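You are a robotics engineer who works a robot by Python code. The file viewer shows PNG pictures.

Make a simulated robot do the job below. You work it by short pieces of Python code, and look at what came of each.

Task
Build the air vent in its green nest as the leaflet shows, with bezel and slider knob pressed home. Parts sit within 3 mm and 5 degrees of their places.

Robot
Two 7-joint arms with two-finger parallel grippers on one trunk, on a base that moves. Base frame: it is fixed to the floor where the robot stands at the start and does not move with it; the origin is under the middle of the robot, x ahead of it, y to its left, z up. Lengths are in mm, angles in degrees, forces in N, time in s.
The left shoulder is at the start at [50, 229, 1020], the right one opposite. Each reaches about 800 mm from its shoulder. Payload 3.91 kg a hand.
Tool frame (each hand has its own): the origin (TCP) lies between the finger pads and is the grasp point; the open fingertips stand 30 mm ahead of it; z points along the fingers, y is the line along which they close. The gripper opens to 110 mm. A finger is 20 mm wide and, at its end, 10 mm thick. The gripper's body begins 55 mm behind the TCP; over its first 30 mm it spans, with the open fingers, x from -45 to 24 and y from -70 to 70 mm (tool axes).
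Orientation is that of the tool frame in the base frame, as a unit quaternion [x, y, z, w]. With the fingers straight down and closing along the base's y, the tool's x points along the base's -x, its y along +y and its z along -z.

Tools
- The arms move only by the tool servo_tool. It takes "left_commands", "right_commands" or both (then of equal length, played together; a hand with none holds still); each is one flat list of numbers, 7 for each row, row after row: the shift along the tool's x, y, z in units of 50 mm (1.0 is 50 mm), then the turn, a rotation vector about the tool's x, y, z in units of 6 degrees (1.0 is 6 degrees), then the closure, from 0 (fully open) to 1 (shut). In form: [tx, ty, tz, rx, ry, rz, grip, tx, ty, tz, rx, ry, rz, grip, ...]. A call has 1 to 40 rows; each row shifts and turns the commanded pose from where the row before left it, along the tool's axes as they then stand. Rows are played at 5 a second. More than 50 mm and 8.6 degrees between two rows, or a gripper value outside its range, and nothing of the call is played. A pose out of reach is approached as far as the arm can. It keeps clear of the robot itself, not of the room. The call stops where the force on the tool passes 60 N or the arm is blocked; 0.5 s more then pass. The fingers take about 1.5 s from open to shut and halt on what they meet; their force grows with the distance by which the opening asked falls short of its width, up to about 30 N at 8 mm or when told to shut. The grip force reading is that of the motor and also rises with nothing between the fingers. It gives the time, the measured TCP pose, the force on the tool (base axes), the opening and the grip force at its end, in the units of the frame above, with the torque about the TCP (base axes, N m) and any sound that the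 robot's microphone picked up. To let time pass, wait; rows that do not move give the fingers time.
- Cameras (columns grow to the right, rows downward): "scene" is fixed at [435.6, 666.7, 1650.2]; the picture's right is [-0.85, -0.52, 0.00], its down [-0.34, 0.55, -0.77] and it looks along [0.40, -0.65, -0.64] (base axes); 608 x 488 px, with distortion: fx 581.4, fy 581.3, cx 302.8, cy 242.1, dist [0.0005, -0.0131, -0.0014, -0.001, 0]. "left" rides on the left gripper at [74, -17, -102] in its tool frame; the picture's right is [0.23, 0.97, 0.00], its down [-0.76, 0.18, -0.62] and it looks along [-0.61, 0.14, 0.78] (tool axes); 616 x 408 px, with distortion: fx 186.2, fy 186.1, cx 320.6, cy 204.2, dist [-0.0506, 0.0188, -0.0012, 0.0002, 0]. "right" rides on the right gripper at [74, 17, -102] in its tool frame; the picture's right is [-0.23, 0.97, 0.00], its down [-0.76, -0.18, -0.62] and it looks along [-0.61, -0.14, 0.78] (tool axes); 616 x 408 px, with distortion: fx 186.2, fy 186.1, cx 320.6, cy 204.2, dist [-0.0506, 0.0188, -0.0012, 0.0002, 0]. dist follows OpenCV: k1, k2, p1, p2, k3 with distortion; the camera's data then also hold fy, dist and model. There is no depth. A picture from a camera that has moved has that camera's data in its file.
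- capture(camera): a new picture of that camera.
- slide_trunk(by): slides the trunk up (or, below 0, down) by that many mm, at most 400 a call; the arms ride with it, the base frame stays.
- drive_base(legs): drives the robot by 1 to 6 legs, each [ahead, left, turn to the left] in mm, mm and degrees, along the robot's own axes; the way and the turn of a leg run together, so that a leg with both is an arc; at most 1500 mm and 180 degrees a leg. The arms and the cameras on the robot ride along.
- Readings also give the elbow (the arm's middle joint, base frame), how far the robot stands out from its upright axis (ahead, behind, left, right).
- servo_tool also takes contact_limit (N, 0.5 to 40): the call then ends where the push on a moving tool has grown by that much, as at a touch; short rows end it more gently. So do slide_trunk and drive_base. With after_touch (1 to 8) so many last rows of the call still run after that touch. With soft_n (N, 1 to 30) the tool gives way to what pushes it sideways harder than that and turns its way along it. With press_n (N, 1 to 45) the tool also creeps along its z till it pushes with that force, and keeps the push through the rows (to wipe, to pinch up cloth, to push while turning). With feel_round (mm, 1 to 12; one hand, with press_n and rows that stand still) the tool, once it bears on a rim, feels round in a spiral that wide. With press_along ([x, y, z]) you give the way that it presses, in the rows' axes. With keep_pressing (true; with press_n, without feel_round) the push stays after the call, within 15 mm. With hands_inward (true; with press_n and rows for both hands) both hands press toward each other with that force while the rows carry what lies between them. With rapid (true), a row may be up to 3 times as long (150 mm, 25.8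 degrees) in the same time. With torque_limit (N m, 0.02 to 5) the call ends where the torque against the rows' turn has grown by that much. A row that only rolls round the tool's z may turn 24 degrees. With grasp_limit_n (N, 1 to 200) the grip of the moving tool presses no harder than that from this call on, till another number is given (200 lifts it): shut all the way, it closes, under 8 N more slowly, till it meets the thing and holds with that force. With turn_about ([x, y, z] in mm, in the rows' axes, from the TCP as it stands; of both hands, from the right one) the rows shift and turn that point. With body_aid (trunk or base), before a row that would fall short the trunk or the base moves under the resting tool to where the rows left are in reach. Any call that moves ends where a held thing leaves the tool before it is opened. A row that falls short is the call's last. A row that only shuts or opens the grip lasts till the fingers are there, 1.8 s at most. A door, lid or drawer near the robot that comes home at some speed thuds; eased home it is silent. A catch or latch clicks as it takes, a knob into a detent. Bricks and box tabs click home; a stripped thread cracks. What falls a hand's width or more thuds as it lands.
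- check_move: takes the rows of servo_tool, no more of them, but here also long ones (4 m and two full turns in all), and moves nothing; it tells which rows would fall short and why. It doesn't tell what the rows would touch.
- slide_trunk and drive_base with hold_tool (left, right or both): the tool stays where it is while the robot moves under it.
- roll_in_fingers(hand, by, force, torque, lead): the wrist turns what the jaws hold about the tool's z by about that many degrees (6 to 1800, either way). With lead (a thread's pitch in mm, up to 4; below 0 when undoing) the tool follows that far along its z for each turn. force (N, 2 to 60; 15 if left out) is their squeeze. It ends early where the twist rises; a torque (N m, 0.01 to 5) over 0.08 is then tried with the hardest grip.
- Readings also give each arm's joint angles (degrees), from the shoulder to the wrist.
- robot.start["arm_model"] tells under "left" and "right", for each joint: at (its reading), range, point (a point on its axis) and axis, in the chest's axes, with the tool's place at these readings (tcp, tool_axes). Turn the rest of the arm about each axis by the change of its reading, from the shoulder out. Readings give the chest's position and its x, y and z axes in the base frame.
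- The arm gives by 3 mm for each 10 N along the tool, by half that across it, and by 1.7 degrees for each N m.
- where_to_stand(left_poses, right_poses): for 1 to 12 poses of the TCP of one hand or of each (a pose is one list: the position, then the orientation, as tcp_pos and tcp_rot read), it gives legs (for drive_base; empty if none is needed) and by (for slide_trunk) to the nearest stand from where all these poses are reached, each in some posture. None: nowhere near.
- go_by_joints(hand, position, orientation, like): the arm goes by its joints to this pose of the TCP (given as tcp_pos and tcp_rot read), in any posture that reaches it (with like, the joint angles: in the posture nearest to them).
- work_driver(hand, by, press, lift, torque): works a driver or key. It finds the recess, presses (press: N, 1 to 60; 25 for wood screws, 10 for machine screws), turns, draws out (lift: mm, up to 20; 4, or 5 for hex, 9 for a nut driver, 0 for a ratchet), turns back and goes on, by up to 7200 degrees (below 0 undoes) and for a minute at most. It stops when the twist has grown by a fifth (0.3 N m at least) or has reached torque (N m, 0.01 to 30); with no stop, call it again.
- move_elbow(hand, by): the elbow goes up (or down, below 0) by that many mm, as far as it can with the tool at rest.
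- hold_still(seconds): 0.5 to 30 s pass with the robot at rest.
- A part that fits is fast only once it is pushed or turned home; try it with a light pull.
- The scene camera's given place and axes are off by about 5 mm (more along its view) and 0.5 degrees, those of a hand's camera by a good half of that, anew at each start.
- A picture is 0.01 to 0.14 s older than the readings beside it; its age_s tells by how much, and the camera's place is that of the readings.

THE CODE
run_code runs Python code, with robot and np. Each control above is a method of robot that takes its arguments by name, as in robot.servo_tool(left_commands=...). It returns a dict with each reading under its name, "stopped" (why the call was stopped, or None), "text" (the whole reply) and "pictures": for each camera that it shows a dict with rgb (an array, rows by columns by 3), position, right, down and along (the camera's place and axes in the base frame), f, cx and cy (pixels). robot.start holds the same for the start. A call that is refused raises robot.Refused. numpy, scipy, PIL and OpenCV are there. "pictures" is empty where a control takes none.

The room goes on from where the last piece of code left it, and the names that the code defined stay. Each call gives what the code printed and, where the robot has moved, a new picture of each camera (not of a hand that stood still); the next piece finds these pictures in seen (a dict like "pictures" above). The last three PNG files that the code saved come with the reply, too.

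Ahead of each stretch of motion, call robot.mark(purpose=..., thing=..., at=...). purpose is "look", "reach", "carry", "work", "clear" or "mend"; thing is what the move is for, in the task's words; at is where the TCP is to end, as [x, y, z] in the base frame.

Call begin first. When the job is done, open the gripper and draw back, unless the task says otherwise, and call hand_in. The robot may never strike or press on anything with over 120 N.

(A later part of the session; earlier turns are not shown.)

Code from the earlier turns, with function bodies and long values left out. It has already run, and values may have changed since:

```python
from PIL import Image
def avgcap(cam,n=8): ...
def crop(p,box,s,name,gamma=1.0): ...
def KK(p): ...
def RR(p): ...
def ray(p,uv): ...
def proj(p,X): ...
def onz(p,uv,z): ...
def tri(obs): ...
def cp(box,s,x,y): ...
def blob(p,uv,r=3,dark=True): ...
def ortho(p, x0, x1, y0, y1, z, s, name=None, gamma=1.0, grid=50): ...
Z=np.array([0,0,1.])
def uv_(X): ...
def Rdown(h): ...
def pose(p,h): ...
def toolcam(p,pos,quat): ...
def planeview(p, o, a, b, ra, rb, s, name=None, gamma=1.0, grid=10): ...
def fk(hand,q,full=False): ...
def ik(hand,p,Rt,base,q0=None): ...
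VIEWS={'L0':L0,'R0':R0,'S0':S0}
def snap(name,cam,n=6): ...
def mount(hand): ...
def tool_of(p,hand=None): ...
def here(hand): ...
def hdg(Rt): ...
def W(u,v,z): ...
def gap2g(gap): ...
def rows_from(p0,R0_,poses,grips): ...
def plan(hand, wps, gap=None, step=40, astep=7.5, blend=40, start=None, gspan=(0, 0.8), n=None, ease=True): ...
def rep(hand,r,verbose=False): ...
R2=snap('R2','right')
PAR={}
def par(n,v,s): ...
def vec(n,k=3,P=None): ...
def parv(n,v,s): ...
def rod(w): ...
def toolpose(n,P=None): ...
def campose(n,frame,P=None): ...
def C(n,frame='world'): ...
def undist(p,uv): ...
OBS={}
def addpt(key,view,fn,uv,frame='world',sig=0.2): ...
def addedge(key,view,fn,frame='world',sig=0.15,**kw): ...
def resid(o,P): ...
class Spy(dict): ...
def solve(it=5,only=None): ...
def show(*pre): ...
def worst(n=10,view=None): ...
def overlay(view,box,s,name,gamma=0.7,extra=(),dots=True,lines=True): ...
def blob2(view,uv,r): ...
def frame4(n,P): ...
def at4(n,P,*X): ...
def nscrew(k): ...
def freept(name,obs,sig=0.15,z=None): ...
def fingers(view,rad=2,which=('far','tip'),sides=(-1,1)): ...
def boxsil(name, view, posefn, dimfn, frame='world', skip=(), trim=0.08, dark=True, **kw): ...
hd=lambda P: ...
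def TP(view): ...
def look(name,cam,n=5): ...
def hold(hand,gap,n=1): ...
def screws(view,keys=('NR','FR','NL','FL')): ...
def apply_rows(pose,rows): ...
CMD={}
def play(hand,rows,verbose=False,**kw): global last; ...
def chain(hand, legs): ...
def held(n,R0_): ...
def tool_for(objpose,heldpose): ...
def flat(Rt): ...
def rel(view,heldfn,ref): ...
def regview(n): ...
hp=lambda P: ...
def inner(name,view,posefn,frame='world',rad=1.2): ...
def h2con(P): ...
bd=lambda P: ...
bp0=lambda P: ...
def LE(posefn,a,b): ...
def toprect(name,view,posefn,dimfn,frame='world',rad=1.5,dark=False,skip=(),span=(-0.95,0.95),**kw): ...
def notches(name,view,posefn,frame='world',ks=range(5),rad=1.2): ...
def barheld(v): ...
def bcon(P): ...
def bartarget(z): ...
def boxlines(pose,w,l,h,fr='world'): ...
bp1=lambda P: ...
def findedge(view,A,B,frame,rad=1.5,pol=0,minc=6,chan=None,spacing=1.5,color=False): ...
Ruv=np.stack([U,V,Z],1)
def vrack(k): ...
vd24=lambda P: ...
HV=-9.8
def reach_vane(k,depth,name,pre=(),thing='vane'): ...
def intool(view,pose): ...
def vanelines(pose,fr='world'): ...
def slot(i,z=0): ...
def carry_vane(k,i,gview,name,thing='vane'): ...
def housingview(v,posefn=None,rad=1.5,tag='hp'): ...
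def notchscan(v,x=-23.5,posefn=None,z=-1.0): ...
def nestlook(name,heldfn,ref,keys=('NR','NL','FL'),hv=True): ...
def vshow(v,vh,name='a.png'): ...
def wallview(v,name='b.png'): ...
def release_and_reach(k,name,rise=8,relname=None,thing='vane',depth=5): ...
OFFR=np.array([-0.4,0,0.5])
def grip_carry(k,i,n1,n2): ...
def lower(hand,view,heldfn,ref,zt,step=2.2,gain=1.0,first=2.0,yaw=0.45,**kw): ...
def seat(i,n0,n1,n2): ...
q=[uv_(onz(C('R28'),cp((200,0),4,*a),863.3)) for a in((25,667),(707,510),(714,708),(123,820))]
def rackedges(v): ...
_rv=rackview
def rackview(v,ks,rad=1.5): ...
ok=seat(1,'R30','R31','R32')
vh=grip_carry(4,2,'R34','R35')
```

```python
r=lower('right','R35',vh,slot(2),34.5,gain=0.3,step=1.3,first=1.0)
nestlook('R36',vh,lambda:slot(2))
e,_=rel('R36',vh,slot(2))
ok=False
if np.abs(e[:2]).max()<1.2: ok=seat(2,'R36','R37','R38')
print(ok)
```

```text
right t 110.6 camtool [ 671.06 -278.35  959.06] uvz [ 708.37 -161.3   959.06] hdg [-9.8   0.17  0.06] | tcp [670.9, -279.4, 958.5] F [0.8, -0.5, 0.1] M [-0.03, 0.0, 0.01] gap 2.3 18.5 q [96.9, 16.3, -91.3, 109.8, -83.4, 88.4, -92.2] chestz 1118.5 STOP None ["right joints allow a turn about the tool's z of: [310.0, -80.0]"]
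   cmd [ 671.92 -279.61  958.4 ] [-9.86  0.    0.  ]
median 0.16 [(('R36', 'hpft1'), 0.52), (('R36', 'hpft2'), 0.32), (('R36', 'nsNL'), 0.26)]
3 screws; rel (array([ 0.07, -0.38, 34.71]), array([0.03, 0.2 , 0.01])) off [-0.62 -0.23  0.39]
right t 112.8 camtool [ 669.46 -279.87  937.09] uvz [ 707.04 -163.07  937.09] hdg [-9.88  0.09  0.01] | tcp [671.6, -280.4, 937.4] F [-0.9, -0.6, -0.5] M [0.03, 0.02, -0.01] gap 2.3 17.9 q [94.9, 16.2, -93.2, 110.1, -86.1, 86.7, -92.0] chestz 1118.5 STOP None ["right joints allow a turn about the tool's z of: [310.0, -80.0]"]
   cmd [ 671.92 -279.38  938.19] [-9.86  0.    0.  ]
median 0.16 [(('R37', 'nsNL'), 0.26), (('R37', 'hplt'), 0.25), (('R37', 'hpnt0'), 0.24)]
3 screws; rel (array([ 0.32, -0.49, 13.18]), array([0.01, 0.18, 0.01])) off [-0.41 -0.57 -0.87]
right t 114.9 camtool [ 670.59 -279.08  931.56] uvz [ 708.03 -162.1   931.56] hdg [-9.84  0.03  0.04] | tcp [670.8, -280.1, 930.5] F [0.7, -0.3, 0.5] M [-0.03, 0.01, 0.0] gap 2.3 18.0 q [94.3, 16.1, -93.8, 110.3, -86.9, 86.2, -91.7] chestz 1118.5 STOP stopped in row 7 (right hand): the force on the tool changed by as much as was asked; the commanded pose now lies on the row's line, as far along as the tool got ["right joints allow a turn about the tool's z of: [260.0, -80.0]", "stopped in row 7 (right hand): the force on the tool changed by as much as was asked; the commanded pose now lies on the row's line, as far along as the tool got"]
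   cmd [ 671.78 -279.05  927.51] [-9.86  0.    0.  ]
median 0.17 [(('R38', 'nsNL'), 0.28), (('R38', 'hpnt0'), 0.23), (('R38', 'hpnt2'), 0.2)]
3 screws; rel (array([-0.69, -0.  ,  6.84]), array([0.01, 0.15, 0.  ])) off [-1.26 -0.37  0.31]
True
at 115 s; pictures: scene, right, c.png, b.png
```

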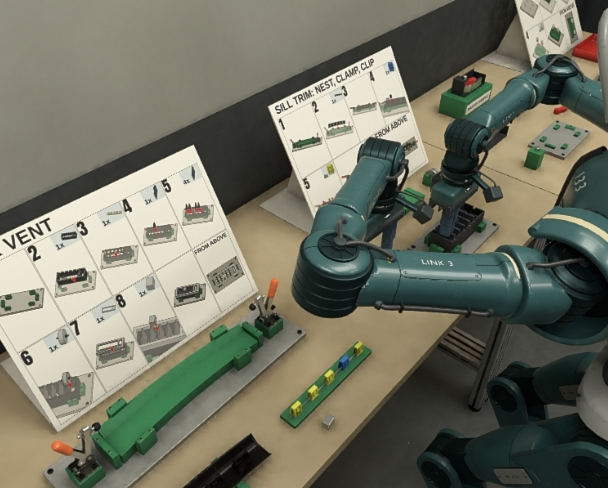

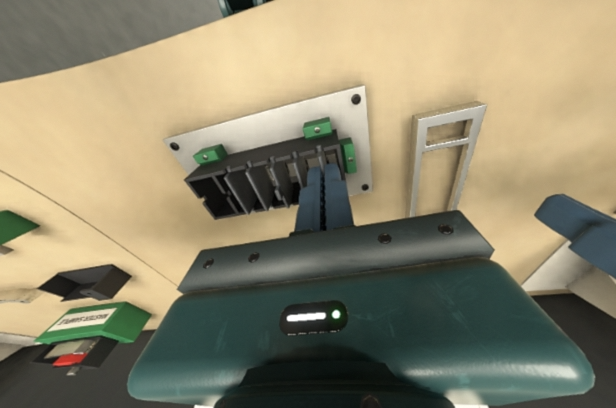

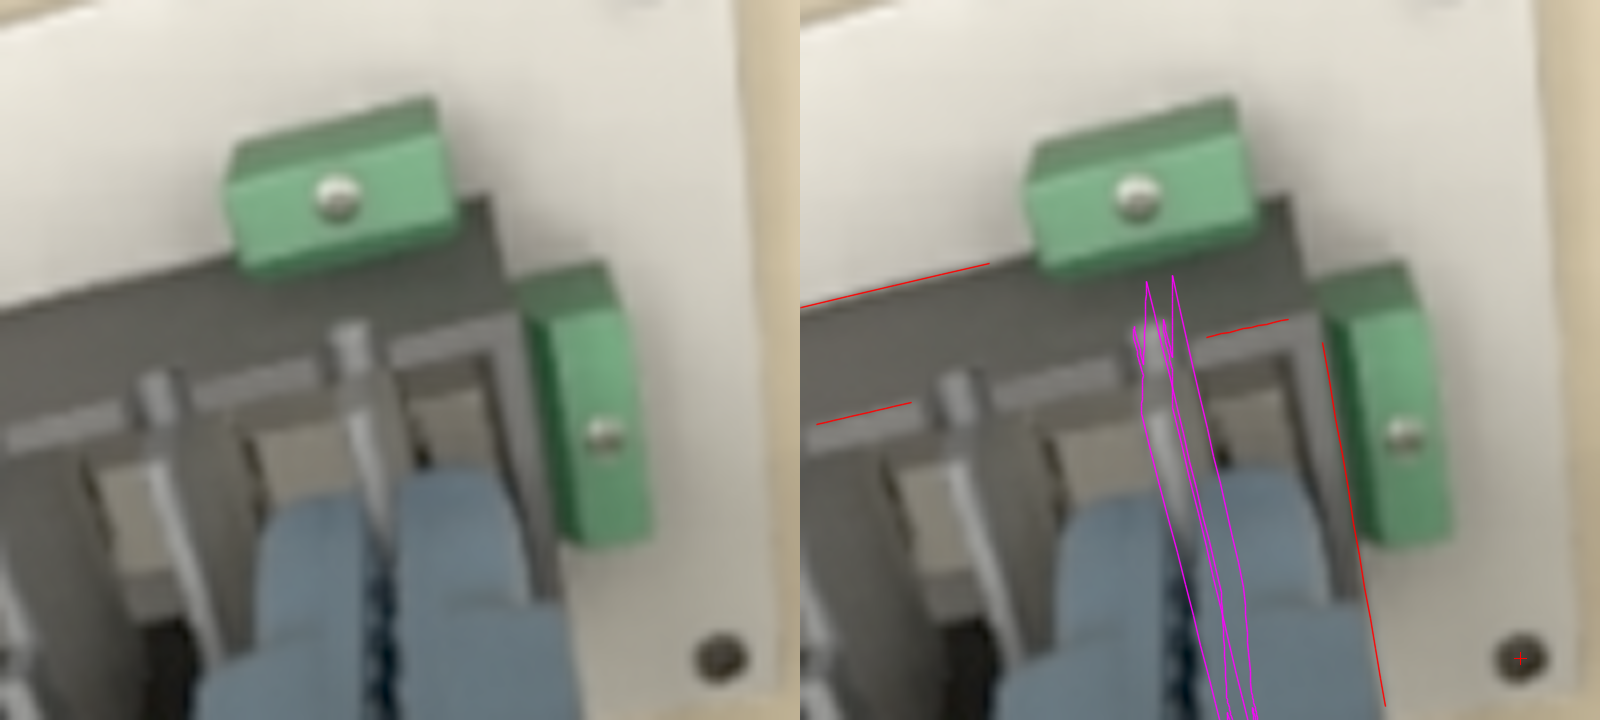

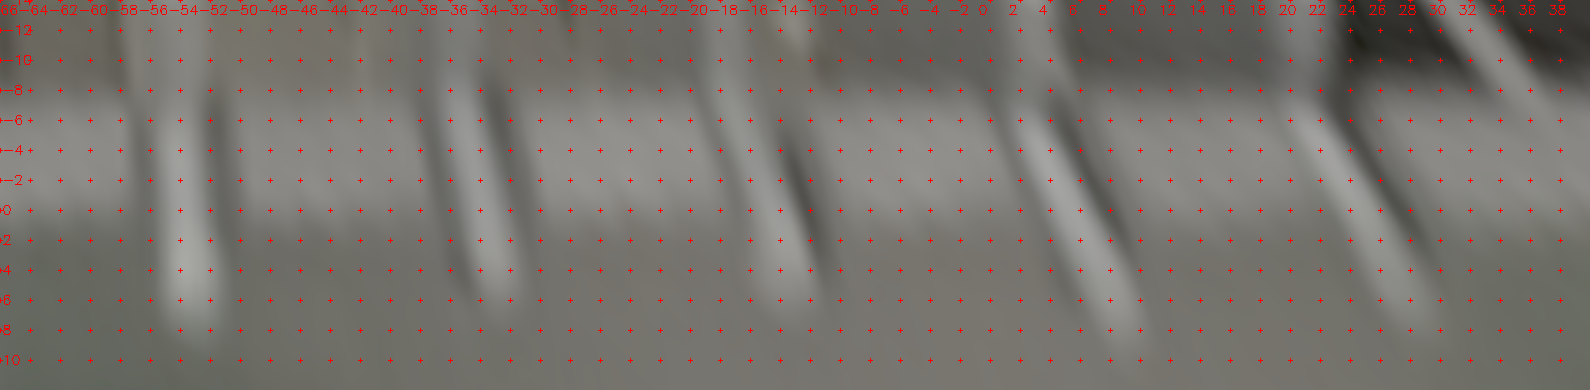

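```python
zc={'FR':[('R33',cp((200,0),4,862,483)),('R28',cp((200,0),4,1027,445))],'FL':[('R33',cp((200,0),4,1158,417)),('R28',cp((200,0),4,1350,373)),('L9',cp((0,0),4.5,1195,880))],
    'NR':[('L9',cp((0,0),4.5,900,215)),('R35',(405,111))],'NL':[('L9',cp((0,0),4.5,1210,283)),('R35',(463.5,99))]}
ZC={}
for k,o in zc.items():
    X,e=tri([(C(v),uv) for v,uv in o]); ZC[k]=X; print(k,uv_(X),e)
zz=np.mean([ZC[k][2] for k in('FL','NR','NL')]); ZC['FR']=onz(C('R33'),zc['FR'][0][1],zz)
c0=np.mean(list(ZC.values()),0); d=ZC['FR']+ZC['FL']-ZC['NR']-ZC['NL']; an=np.degrees(np.arctan2(d[1],d[0]))
print(c0,an,np.linalg.norm(d)/2,np.linalg.norm(ZC['FR']-ZC['FL']))
parv('z0_',list(c0)+[an-90],[3,3,3,2]); par('z_w',29,2); par('z_l',74,2); zp0=lambda P:frame4('z0_',P); zd=lambda P:(P['z_w'],P['z_l'],P['z0_2']-P['tab'])
o,Rm=zp0(PAR)
ims=[planeview(C(v),o,Rm[:,1],Rm[:,0],(-82,82),(-36,38),9,None,0.9,5) for v in('R35','L9')]
Image.fromarray(np.vstack(ims)).save('a.png')
a=overlay('R28',(435,0,600,120),8,None,0.8,lines=False); Image.fromarray(a).save('b.png')
crop(VIEWS['R22'],(455,60,616,225),8,'c.png',0.8)
```

```text
FR [836.75 -73.85 865.06] [array([-0.01, -0.12]), array([0.01, 0.13])]
FL [838.09 -15.15 861.95] [array([0.02, 0.28]), array([ 0.02, -0.28]), array([-0.  , -0.01])]
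NR [690.75 -72.01 861.15] [array([-0.01,  0.06]), array([ 0.01, -0.04])]
NL [691.32 -13.99 860.99] [array([-0.24,  0.82]), array([ 0.29, -0.75])]
[ 746.35 -171.56  861.36] -9.97825225884155 147.0937208708124 57.13210675909535
at 115 s; pictures: a.png, b.png, c.png
```

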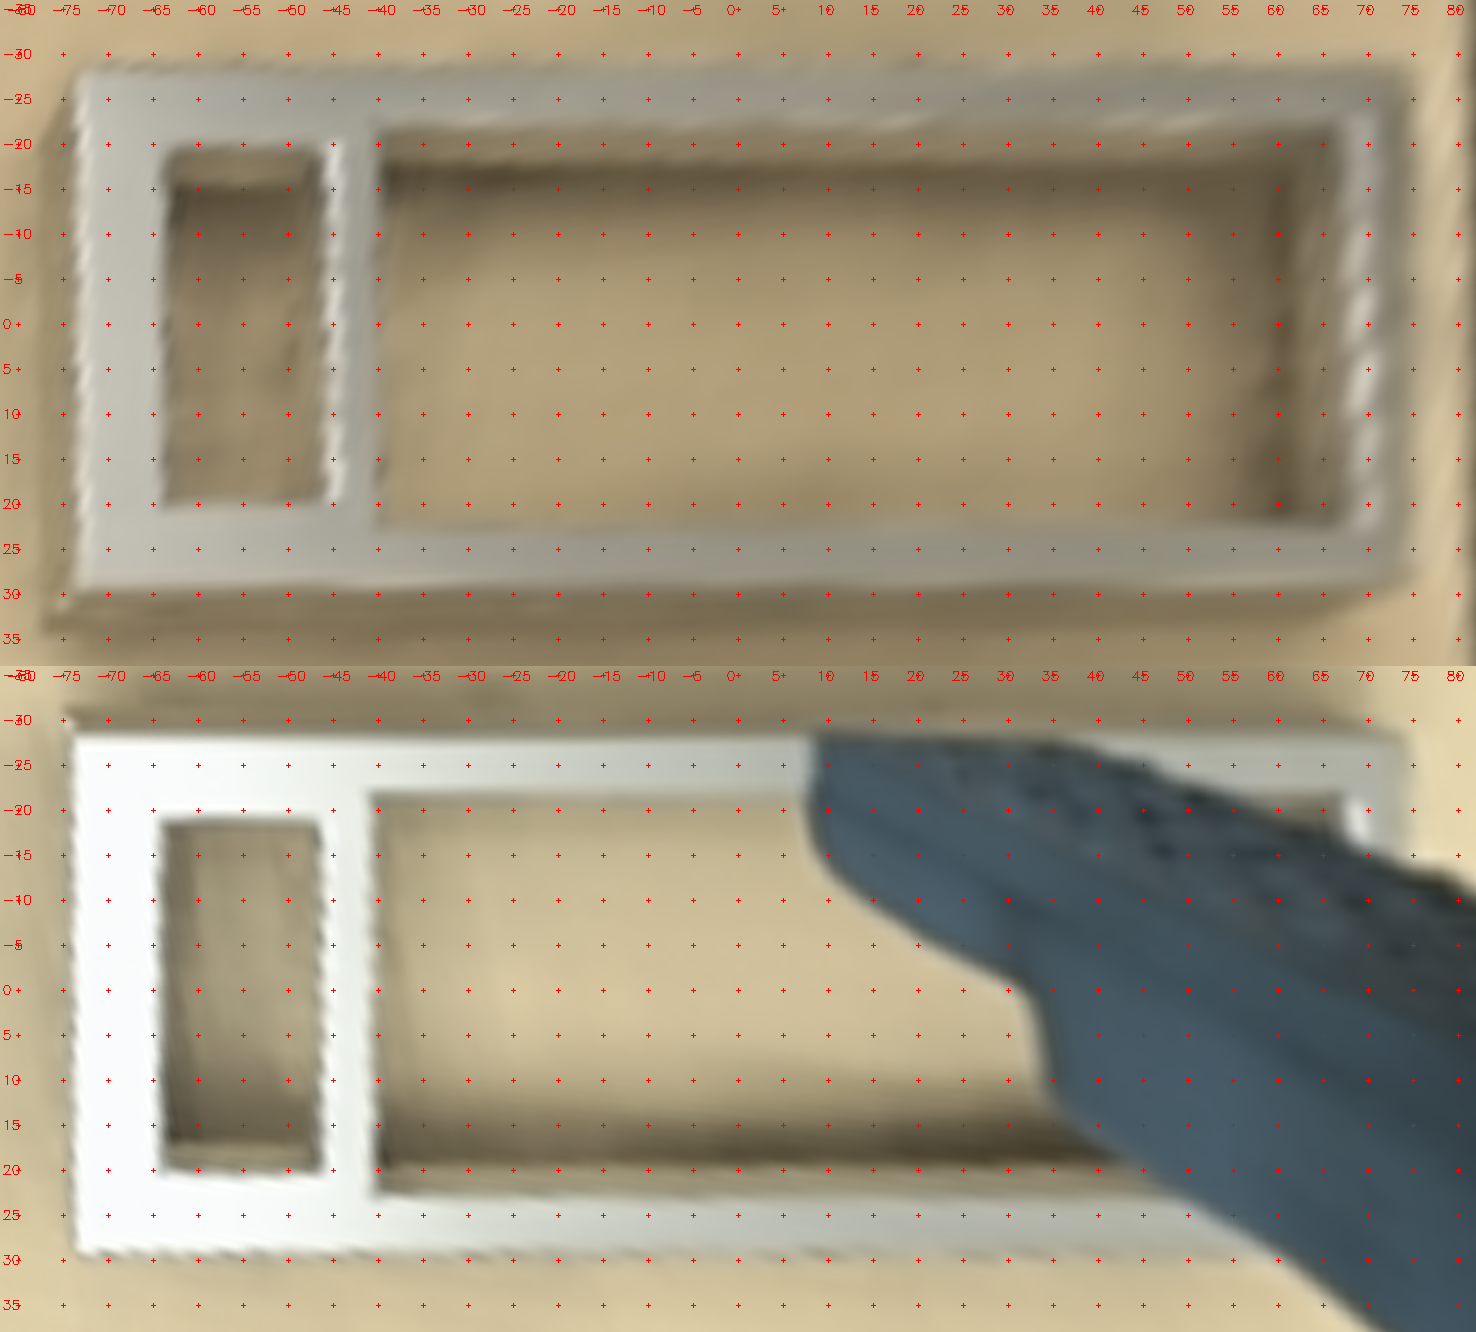

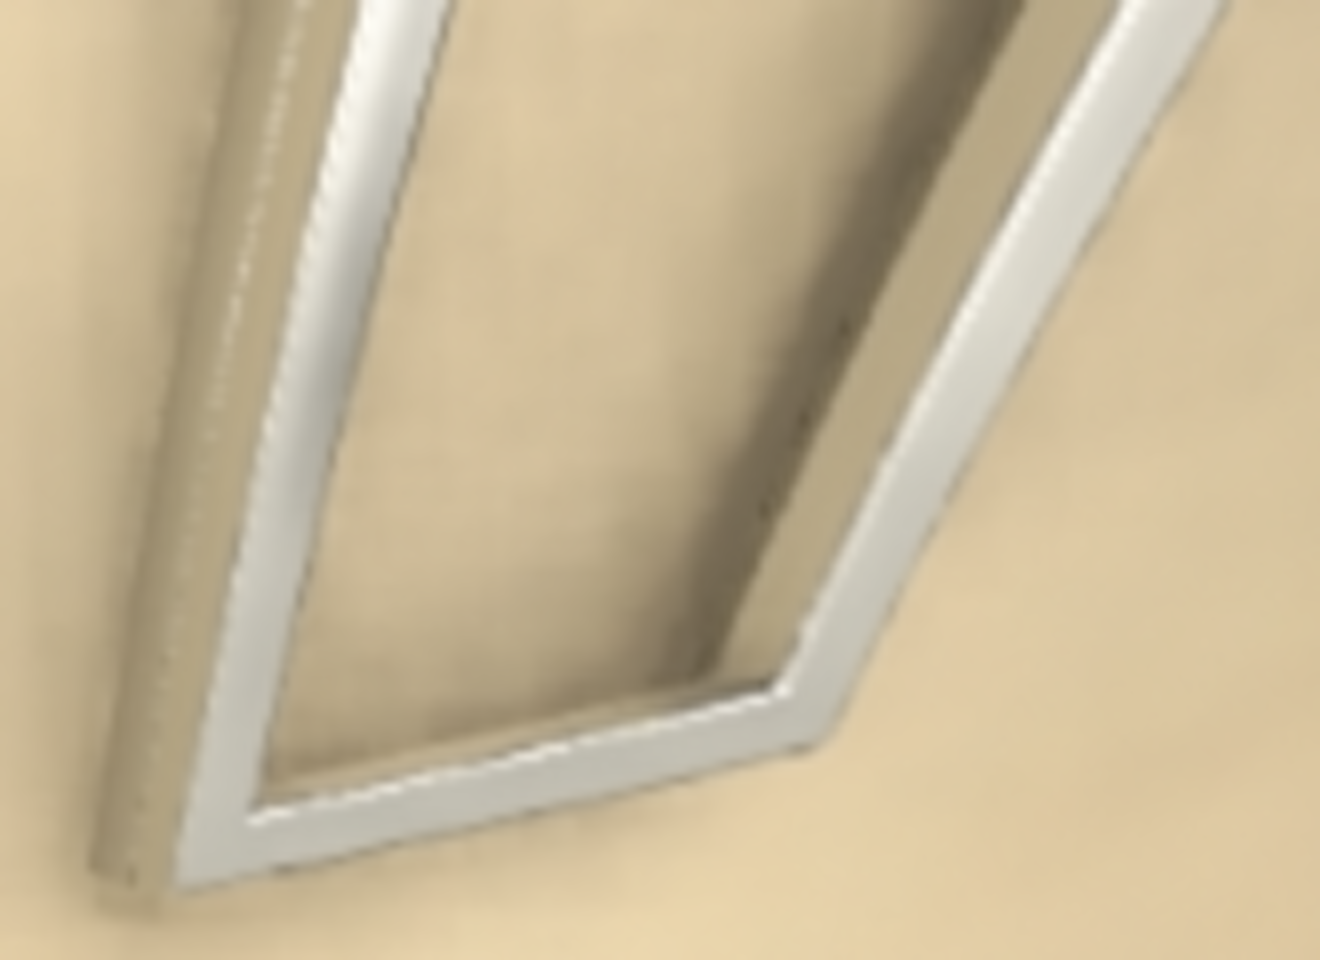

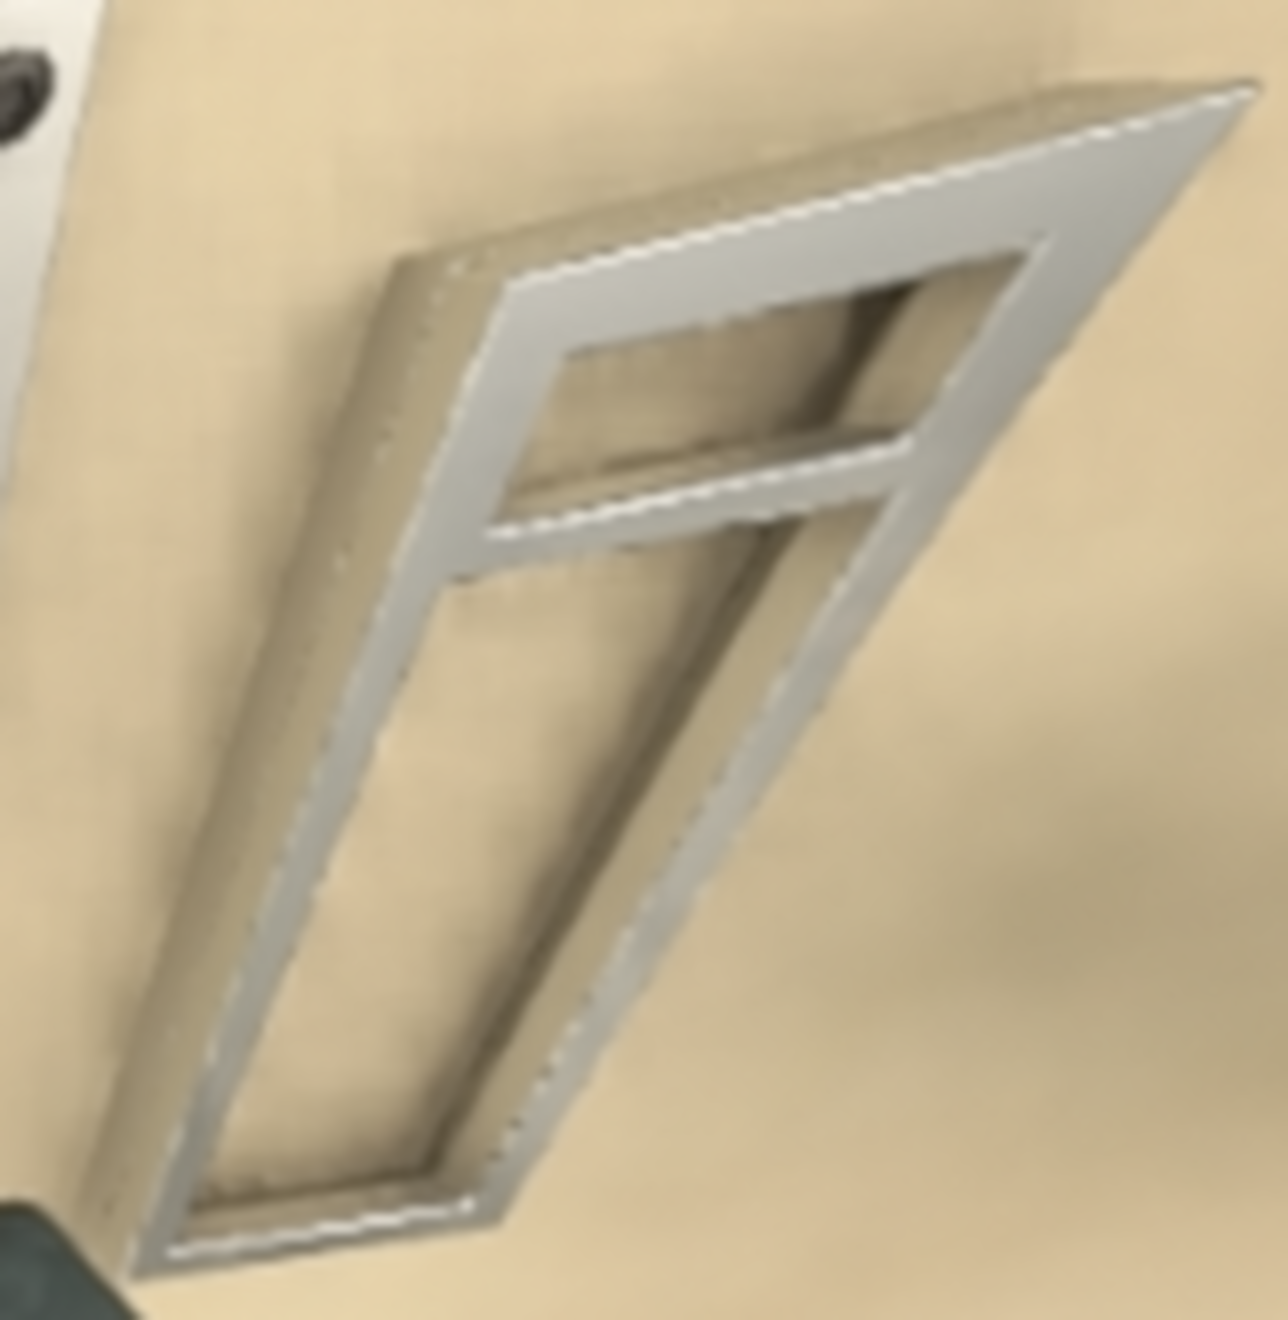

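```python
a=overlay('R10',(325,108,380,163),14,None,0.8,lines=False); b=overlay('R11',(208,153,271,213),12,None,0.8,lines=False)
Image.fromarray(a).save('a.png'); Image.fromarray(b).save('b.png')
crop(R2,(420,40,500,110),13,'c.png',0.8)
```

```text
at 115 s; pictures: a.png, b.png, c.png
```

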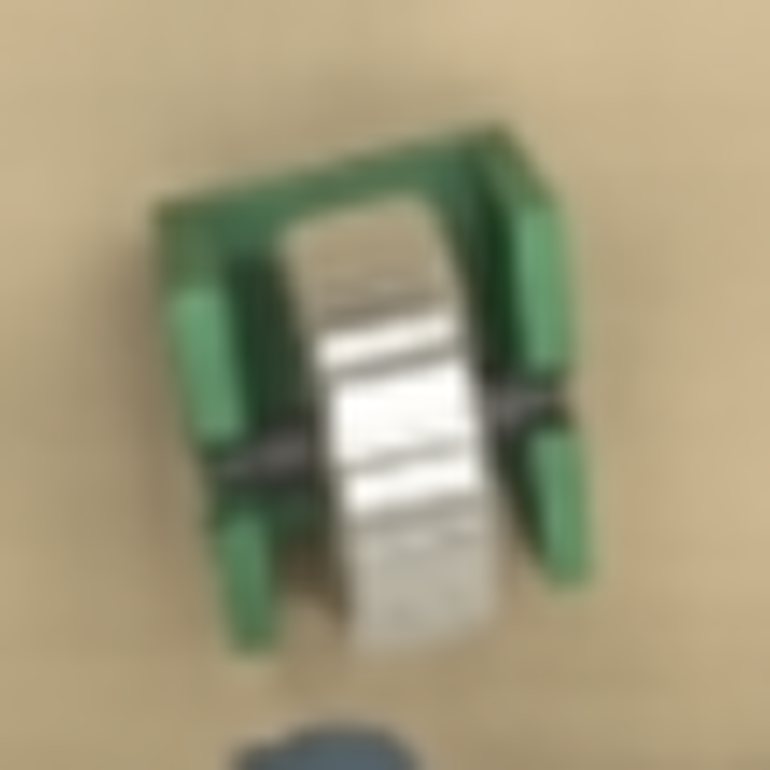

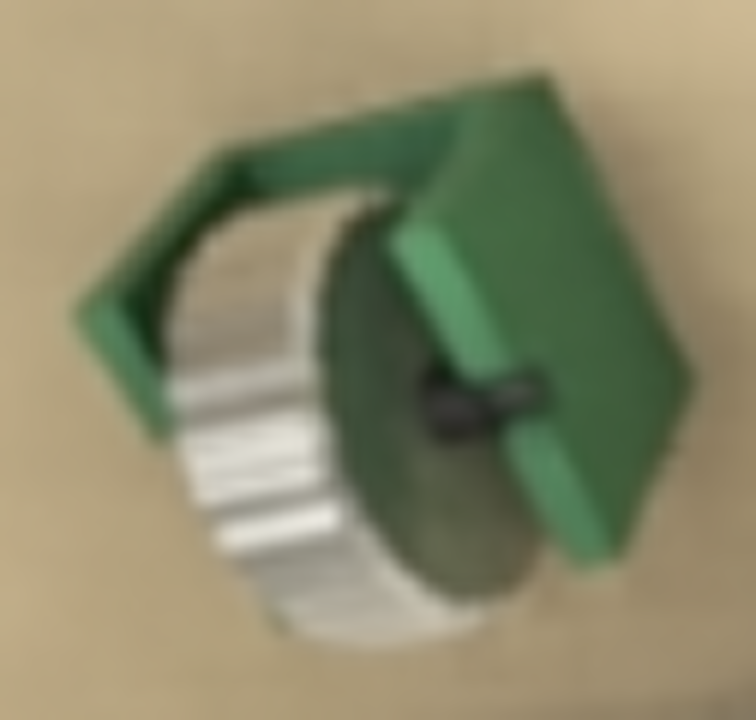

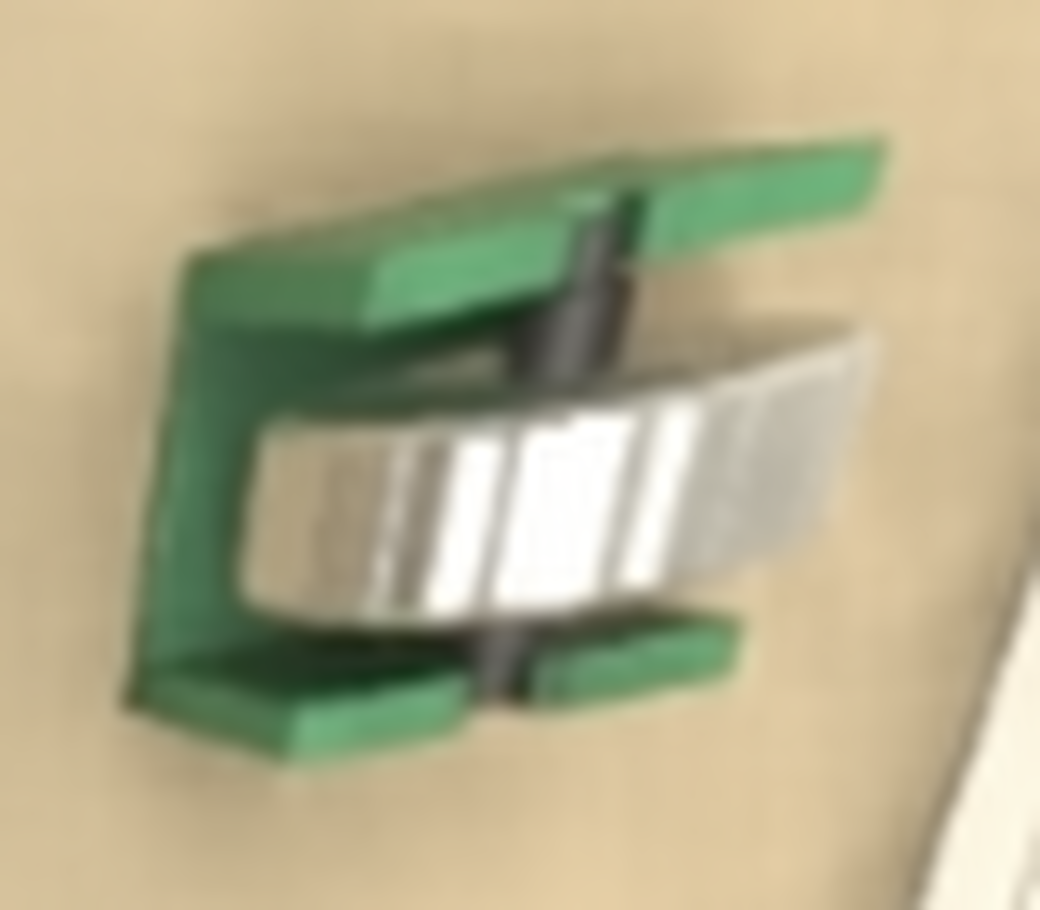

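```python
c6=lambda *a:('R6',cp((440,20),9,*a)); c10=lambda *a:('R10',cp((325,108),14,*a)); c11=lambda *a:('R11',cp((208,153),12,*a)); c2=lambda *a:('R2',cp((420,40),13,*a))
wc={'LN':[c6(540,352),c10(560,195),c11(428,222),c2(373,258)],'LF':[c6(1222,160),c10(596,583),c11(622,562),c2(890,137)],
    'RN':[c6(365,890),c10(170,295),c11(72,315),c2(282,763)],'RF':[c6(868,795),c10(232,657),c2(732,670)],
    'axL':[c6(818,282),c10(565,400),c11(545,385),c2(603,215)],'axR':[c6(595,820),c10(215,472),c2(495,697)]}
WC={}
for k,o in wc.items():
    X,e=tri([(C(v),uv) for v,uv in o]); WC[k]=uv_(X); print(k,uv_(X),e)
wcn=np.mean([WC[k] for k in('LN','LF','RN','RF')],0); print(wcn)
def wheellines(pose,fr='world',R_=17,t=6):
    o,Rm=pose; L=[]
    for y,rr,n in((t,R_,32),(-t,R_,32),(11,3.5,10),(-11,3.5,10),(15,2,8),(-15,2,8)):
        P3=[o+Rm@np.array([rr*np.cos(a),y,rr*np.sin(a)]) for a in np.linspace(0,2*np.pi,n+1)]; L+=[(P3[i],P3[i+1],fr) for i in range(n)]
    return L
w0=(W(wcn[0],wcn[1],wcn[2]-3),Ruv)
a=overlay('R10',(325,108,380,163),13,None,0.8,wheellines(w0),lines=False); b=overlay('R11',(208,153,271,208),13,None,0.8,wheellines(w0),lines=False)
Image.fromarray(np.hstack([a,b])).save('a.png')
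overlay('R6',(440,20,590,135),9,'b.png',0.8,wheellines(w0),lines=False)
overlay('R33',(100,175,180,235),16,'c.png',0.8,wheellines(w0),lines=False)
```

```text
LN [ 842.23 -350.82  877.37] [array([-2.27,  0.95]), array([0.66, 0.42]), array([-0.23,  0.22]), array([0.07, 0.21])]
LF [ 874.96 -350.74  876.59] [array([-3.36,  1.43]), array([0.38, 0.26]), array([-0.32,  0.29]), array([ 0.34, -0.34])]
RN [ 843.29 -382.1   875.98] [array([-1.58,  0.44]), array([0.53, 0.3 ]), array([-0.18, -0.2 ]), array([0.57, 0.18])]
RF [ 874.36 -381.93  877.37] [array([-2.17,  0.74]), array([0.76, 0.21]), array([0.26, 0.57])]
axL [ 859.81 -351.46  873.07] [array([-3.22,  1.12]), array([0.36, 0.21]), array([-0.38,  0.58]), array([ 0.46, -0.47])]
axR [ 858.7  -380.76  875.1 ] [array([-1.82,  0.81]), array([0.66, 0.22]), array([0.33, 0.3 ])]
[ 858.71 -366.4   876.83]
at 115 s; pictures: a.png, b.png, c.png
```

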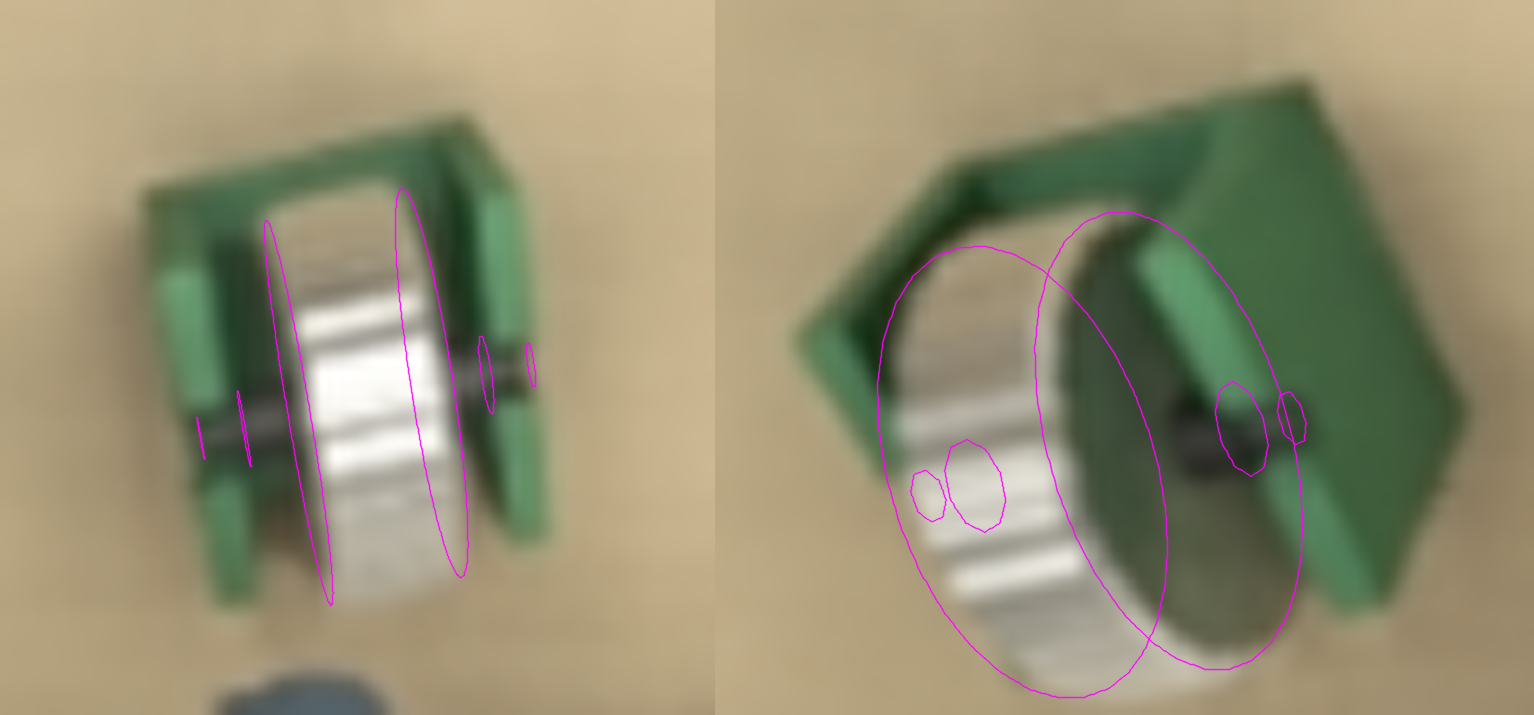

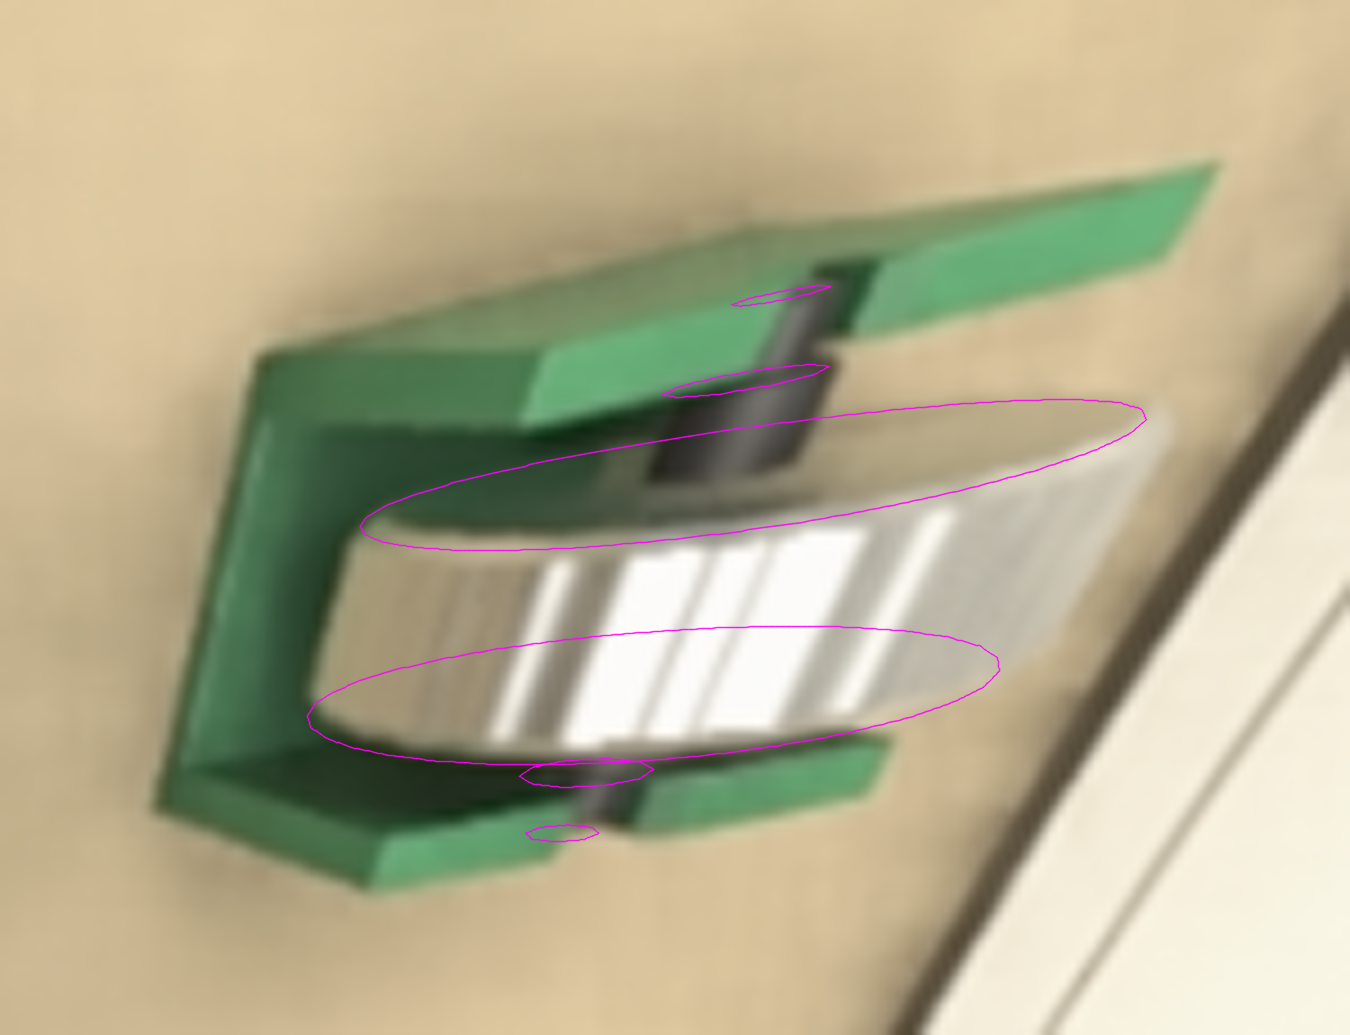

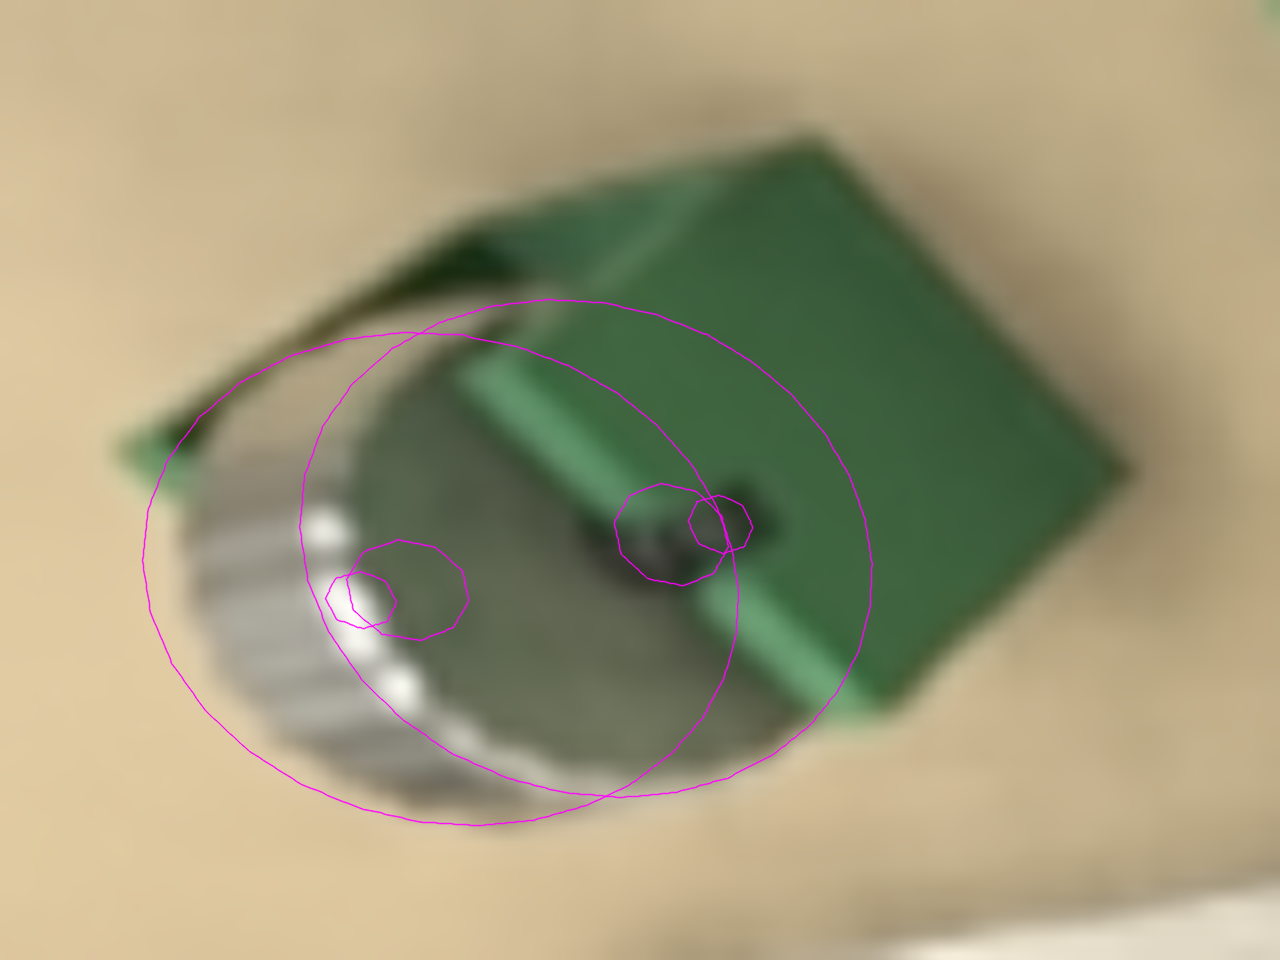

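```python
parv('wk',[859,-366.4,876,0],[2,2,2,0.5]); par('wk_w',16,1); par('wk_l',15.7,1)
wkp=lambda P:(W(P['wk0'],P['wk1'],P['wk2']),Ruv@rod([0,0,P['wk3']]))
def holderview(v,rad=1.5):
    cy=uv_(campose(v,'world')[0])[1]-PAR['wk1']; H=lambda P:P['tab']-P['wk2']
    E=lambda key,a,b:addedge('wk'+key,v,LE(wkp,a,b),rad=rad,color=True,minc=4,sig=0.25)
    E('nb',lambda P:(-P['wk_w'],-13,H(P)),lambda P:(-P['wk_w'],13,H(P)))
    E('nr',lambda P:(-P['wk_w'],-P['wk_l'],-3),lambda P:(-P['wk_w'],-P['wk_l'],-24))
    E('lt1',lambda P:(-14,P['wk_l'],0),lambda P:(-5,P['wk_l'],0))
    if cy>30:
        E('lb',lambda P:(-13,P['wk_l'],H(P)),lambda P:(13,P['wk_l'],H(P)))
        E('lf',lambda P:(P['wk_w'],P['wk_l'],-3),lambda P:(P['wk_w'],P['wk_l'],-24))
    else:
        E('rt1',lambda P:(-14,-P['wk_l'],0),lambda P:(-5,-P['wk_l'],0))
        E('nl',lambda P:(-P['wk_w'],P['wk_l'],-3),lambda P:(-P['wk_w'],P['wk_l'],-24))
        E('ntl',lambda P:(-P['wk_w'],12.3,0),lambda P:(-P['wk_w'],15,0)); E('ntr',lambda P:(-P['wk_w'],-12.3,0),lambda P:(-P['wk_w'],-15,0))
for rad in(3,1.5):
    for v in('R2','R4','R5','R6','R10','R11','R12','R18','R19','R23','R28','R33'): holderview(v,rad)
    solve(4)
show('wk','tab','mt_r','mr_r'); worst(6)
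wpose=lambda P:(wkp(P)[0]-Z*3,wkp(P)[1])
a=overlay('R33',(100,175,180,235),10,None,0.8,wheellines(wpose(PAR)),dots=False); b=overlay('R11',(208,153,278,213),10,None,0.8,wheellines(wpose(PAR)),dots=False)
Image.fromarray(np.hstack([a,b])).save('a.png')
overlay('R6',(440,20,590,135),8,'b.png',0.8,wheellines(wpose(PAR)),dots=False)
# let go of the last vane and reach for the wheel
p0,Rc=CMD['right']
robot.mark(purpose='clear',thing='vane',at=list(map(float,p0+Z*10)))
r=play('right',[-0.5/50,0,0,0,0,0,1.0,0,0,0,0,0,0,1.0]+hold('right',9.5))
p0,Rc=CMD['right']
r=play('right',chain('right',[([(p0+Z*10,Rc)],dict(step=5,ease=False))]))
g=wpose(PAR)[0]+Z*(7.5+30)-OFFR
robot.mark(purpose='reach',thing='thumbwheel',at=list(map(float,g)))
r=play('right',chain('right',[([(p0+Z*48,HV),(g+Z*50,HV),(g+Z*22,HV)],dict(step=34,blend=30,gap=32,gspan=(0.2,0.6))),([(g,HV)],dict(step=5.5))]))
look('R39','right'); holderview('R39',2); solve(2); holderview('R39'); solve(2); worst(4,view='R39'); print(intool('R39',wpose(PAR)))
overlay('R39',(270,110,390,230),10,'c.png',0.8,wheellines(wpose(PAR)),dots=False)
```

```text
mt_right0=3.68±0.16; mt_right1=-2.59±0.09; mt_right2=-4.58±0.30; mr_right0=-0.04±0.03; mr_right1=0.02±0.03; mr_right2=-0.20±0.03; tab=848.61±0.34; wk0=859.18±0.17; wk1=-366.35±0.15; wk2=876.23±0.34; wk3=0.12±0.11; wk_w=15.74±0.04; wk_l=15.71±0.03
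median 0.14 [(('R10', 'v2-+0'), 0.93), (('R18', 'rkf'), 0.85), (('R12', 'v2-+0'), 0.82), (('R11', 'v2-+0'), 0.81), (('R10', 'v00++'), 0.81), (('L9', 'nsFL'), 0.79)]
right t 115.7 camtool [ 670.07 -279.36  931.66] uvz [ 707.56 -162.47  931.66] hdg [-9.86  0.13 -0.07] | tcp [671.2, -279.6, 931.6] F [-0.4, 0.8, 1.2] M [-0.02, 0.0, 0.0] gap 10.1 0.0 q [94.3, 16.2, -93.7, 110.0, -86.9, 86.2, -91.9] chestz 1118.5 STOP None ["right joints allow a turn about the tool's z of: [260.0, -80.0]"]
   cmd [ 672.27 -279.14  930.73] [-9.86  0.    0.  ]
right t 116.6 camtool [ 672.03 -278.58  942.05] uvz [ 709.36 -161.37  942.05] hdg [-9.81  0.19  0.05] | tcp [672.2, -279.1, 941.8] F [-0.3, 0.9, 0.8] M [0.01, 0.01, -0.05] gap 10.1 0.1 q [95.2, 16.1, -92.7, 109.8, -85.6, 87.1, -92.1] chestz 1118.5 STOP None ["right joints allow a turn about the tool's z of: [310.0, -80.0]"]
   cmd [ 672.27 -279.14  940.73] [-9.86  0.    0.  ]
right t 120.3 camtool [ 785.08 -505.53  910.66] uvz [ 859.03 -366.03  910.66] hdg [-9.7  -0.01  0.2 ] | tcp [785.3, -506.9, 910.5] F [-0.3, 0.6, -0.9] M [0.01, 0.02, 0.02] gap 32.6 0.1 q [90.1, 36.7, -93.6, 85.7, -89.5, 86.2, -136.6] chestz 1120.9 STOP None ["right joints allow a turn about the tool's z of: [310.0, -30.0]"]
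   cmd [ 785.57 -505.87  910.23] [-9.8  0.   0. ]
median 0.2 [(('R39', 'wklt1'), 0.48), (('R39', 'wkntl'), 0.39), (('R39', 'wknb'), 0.27), (('R39', 'wkrt1'), 0.2)]
[-0.26  0.66 37.03]
at 120 s; pictures: scene, right, a.png, b.png, c.png
```

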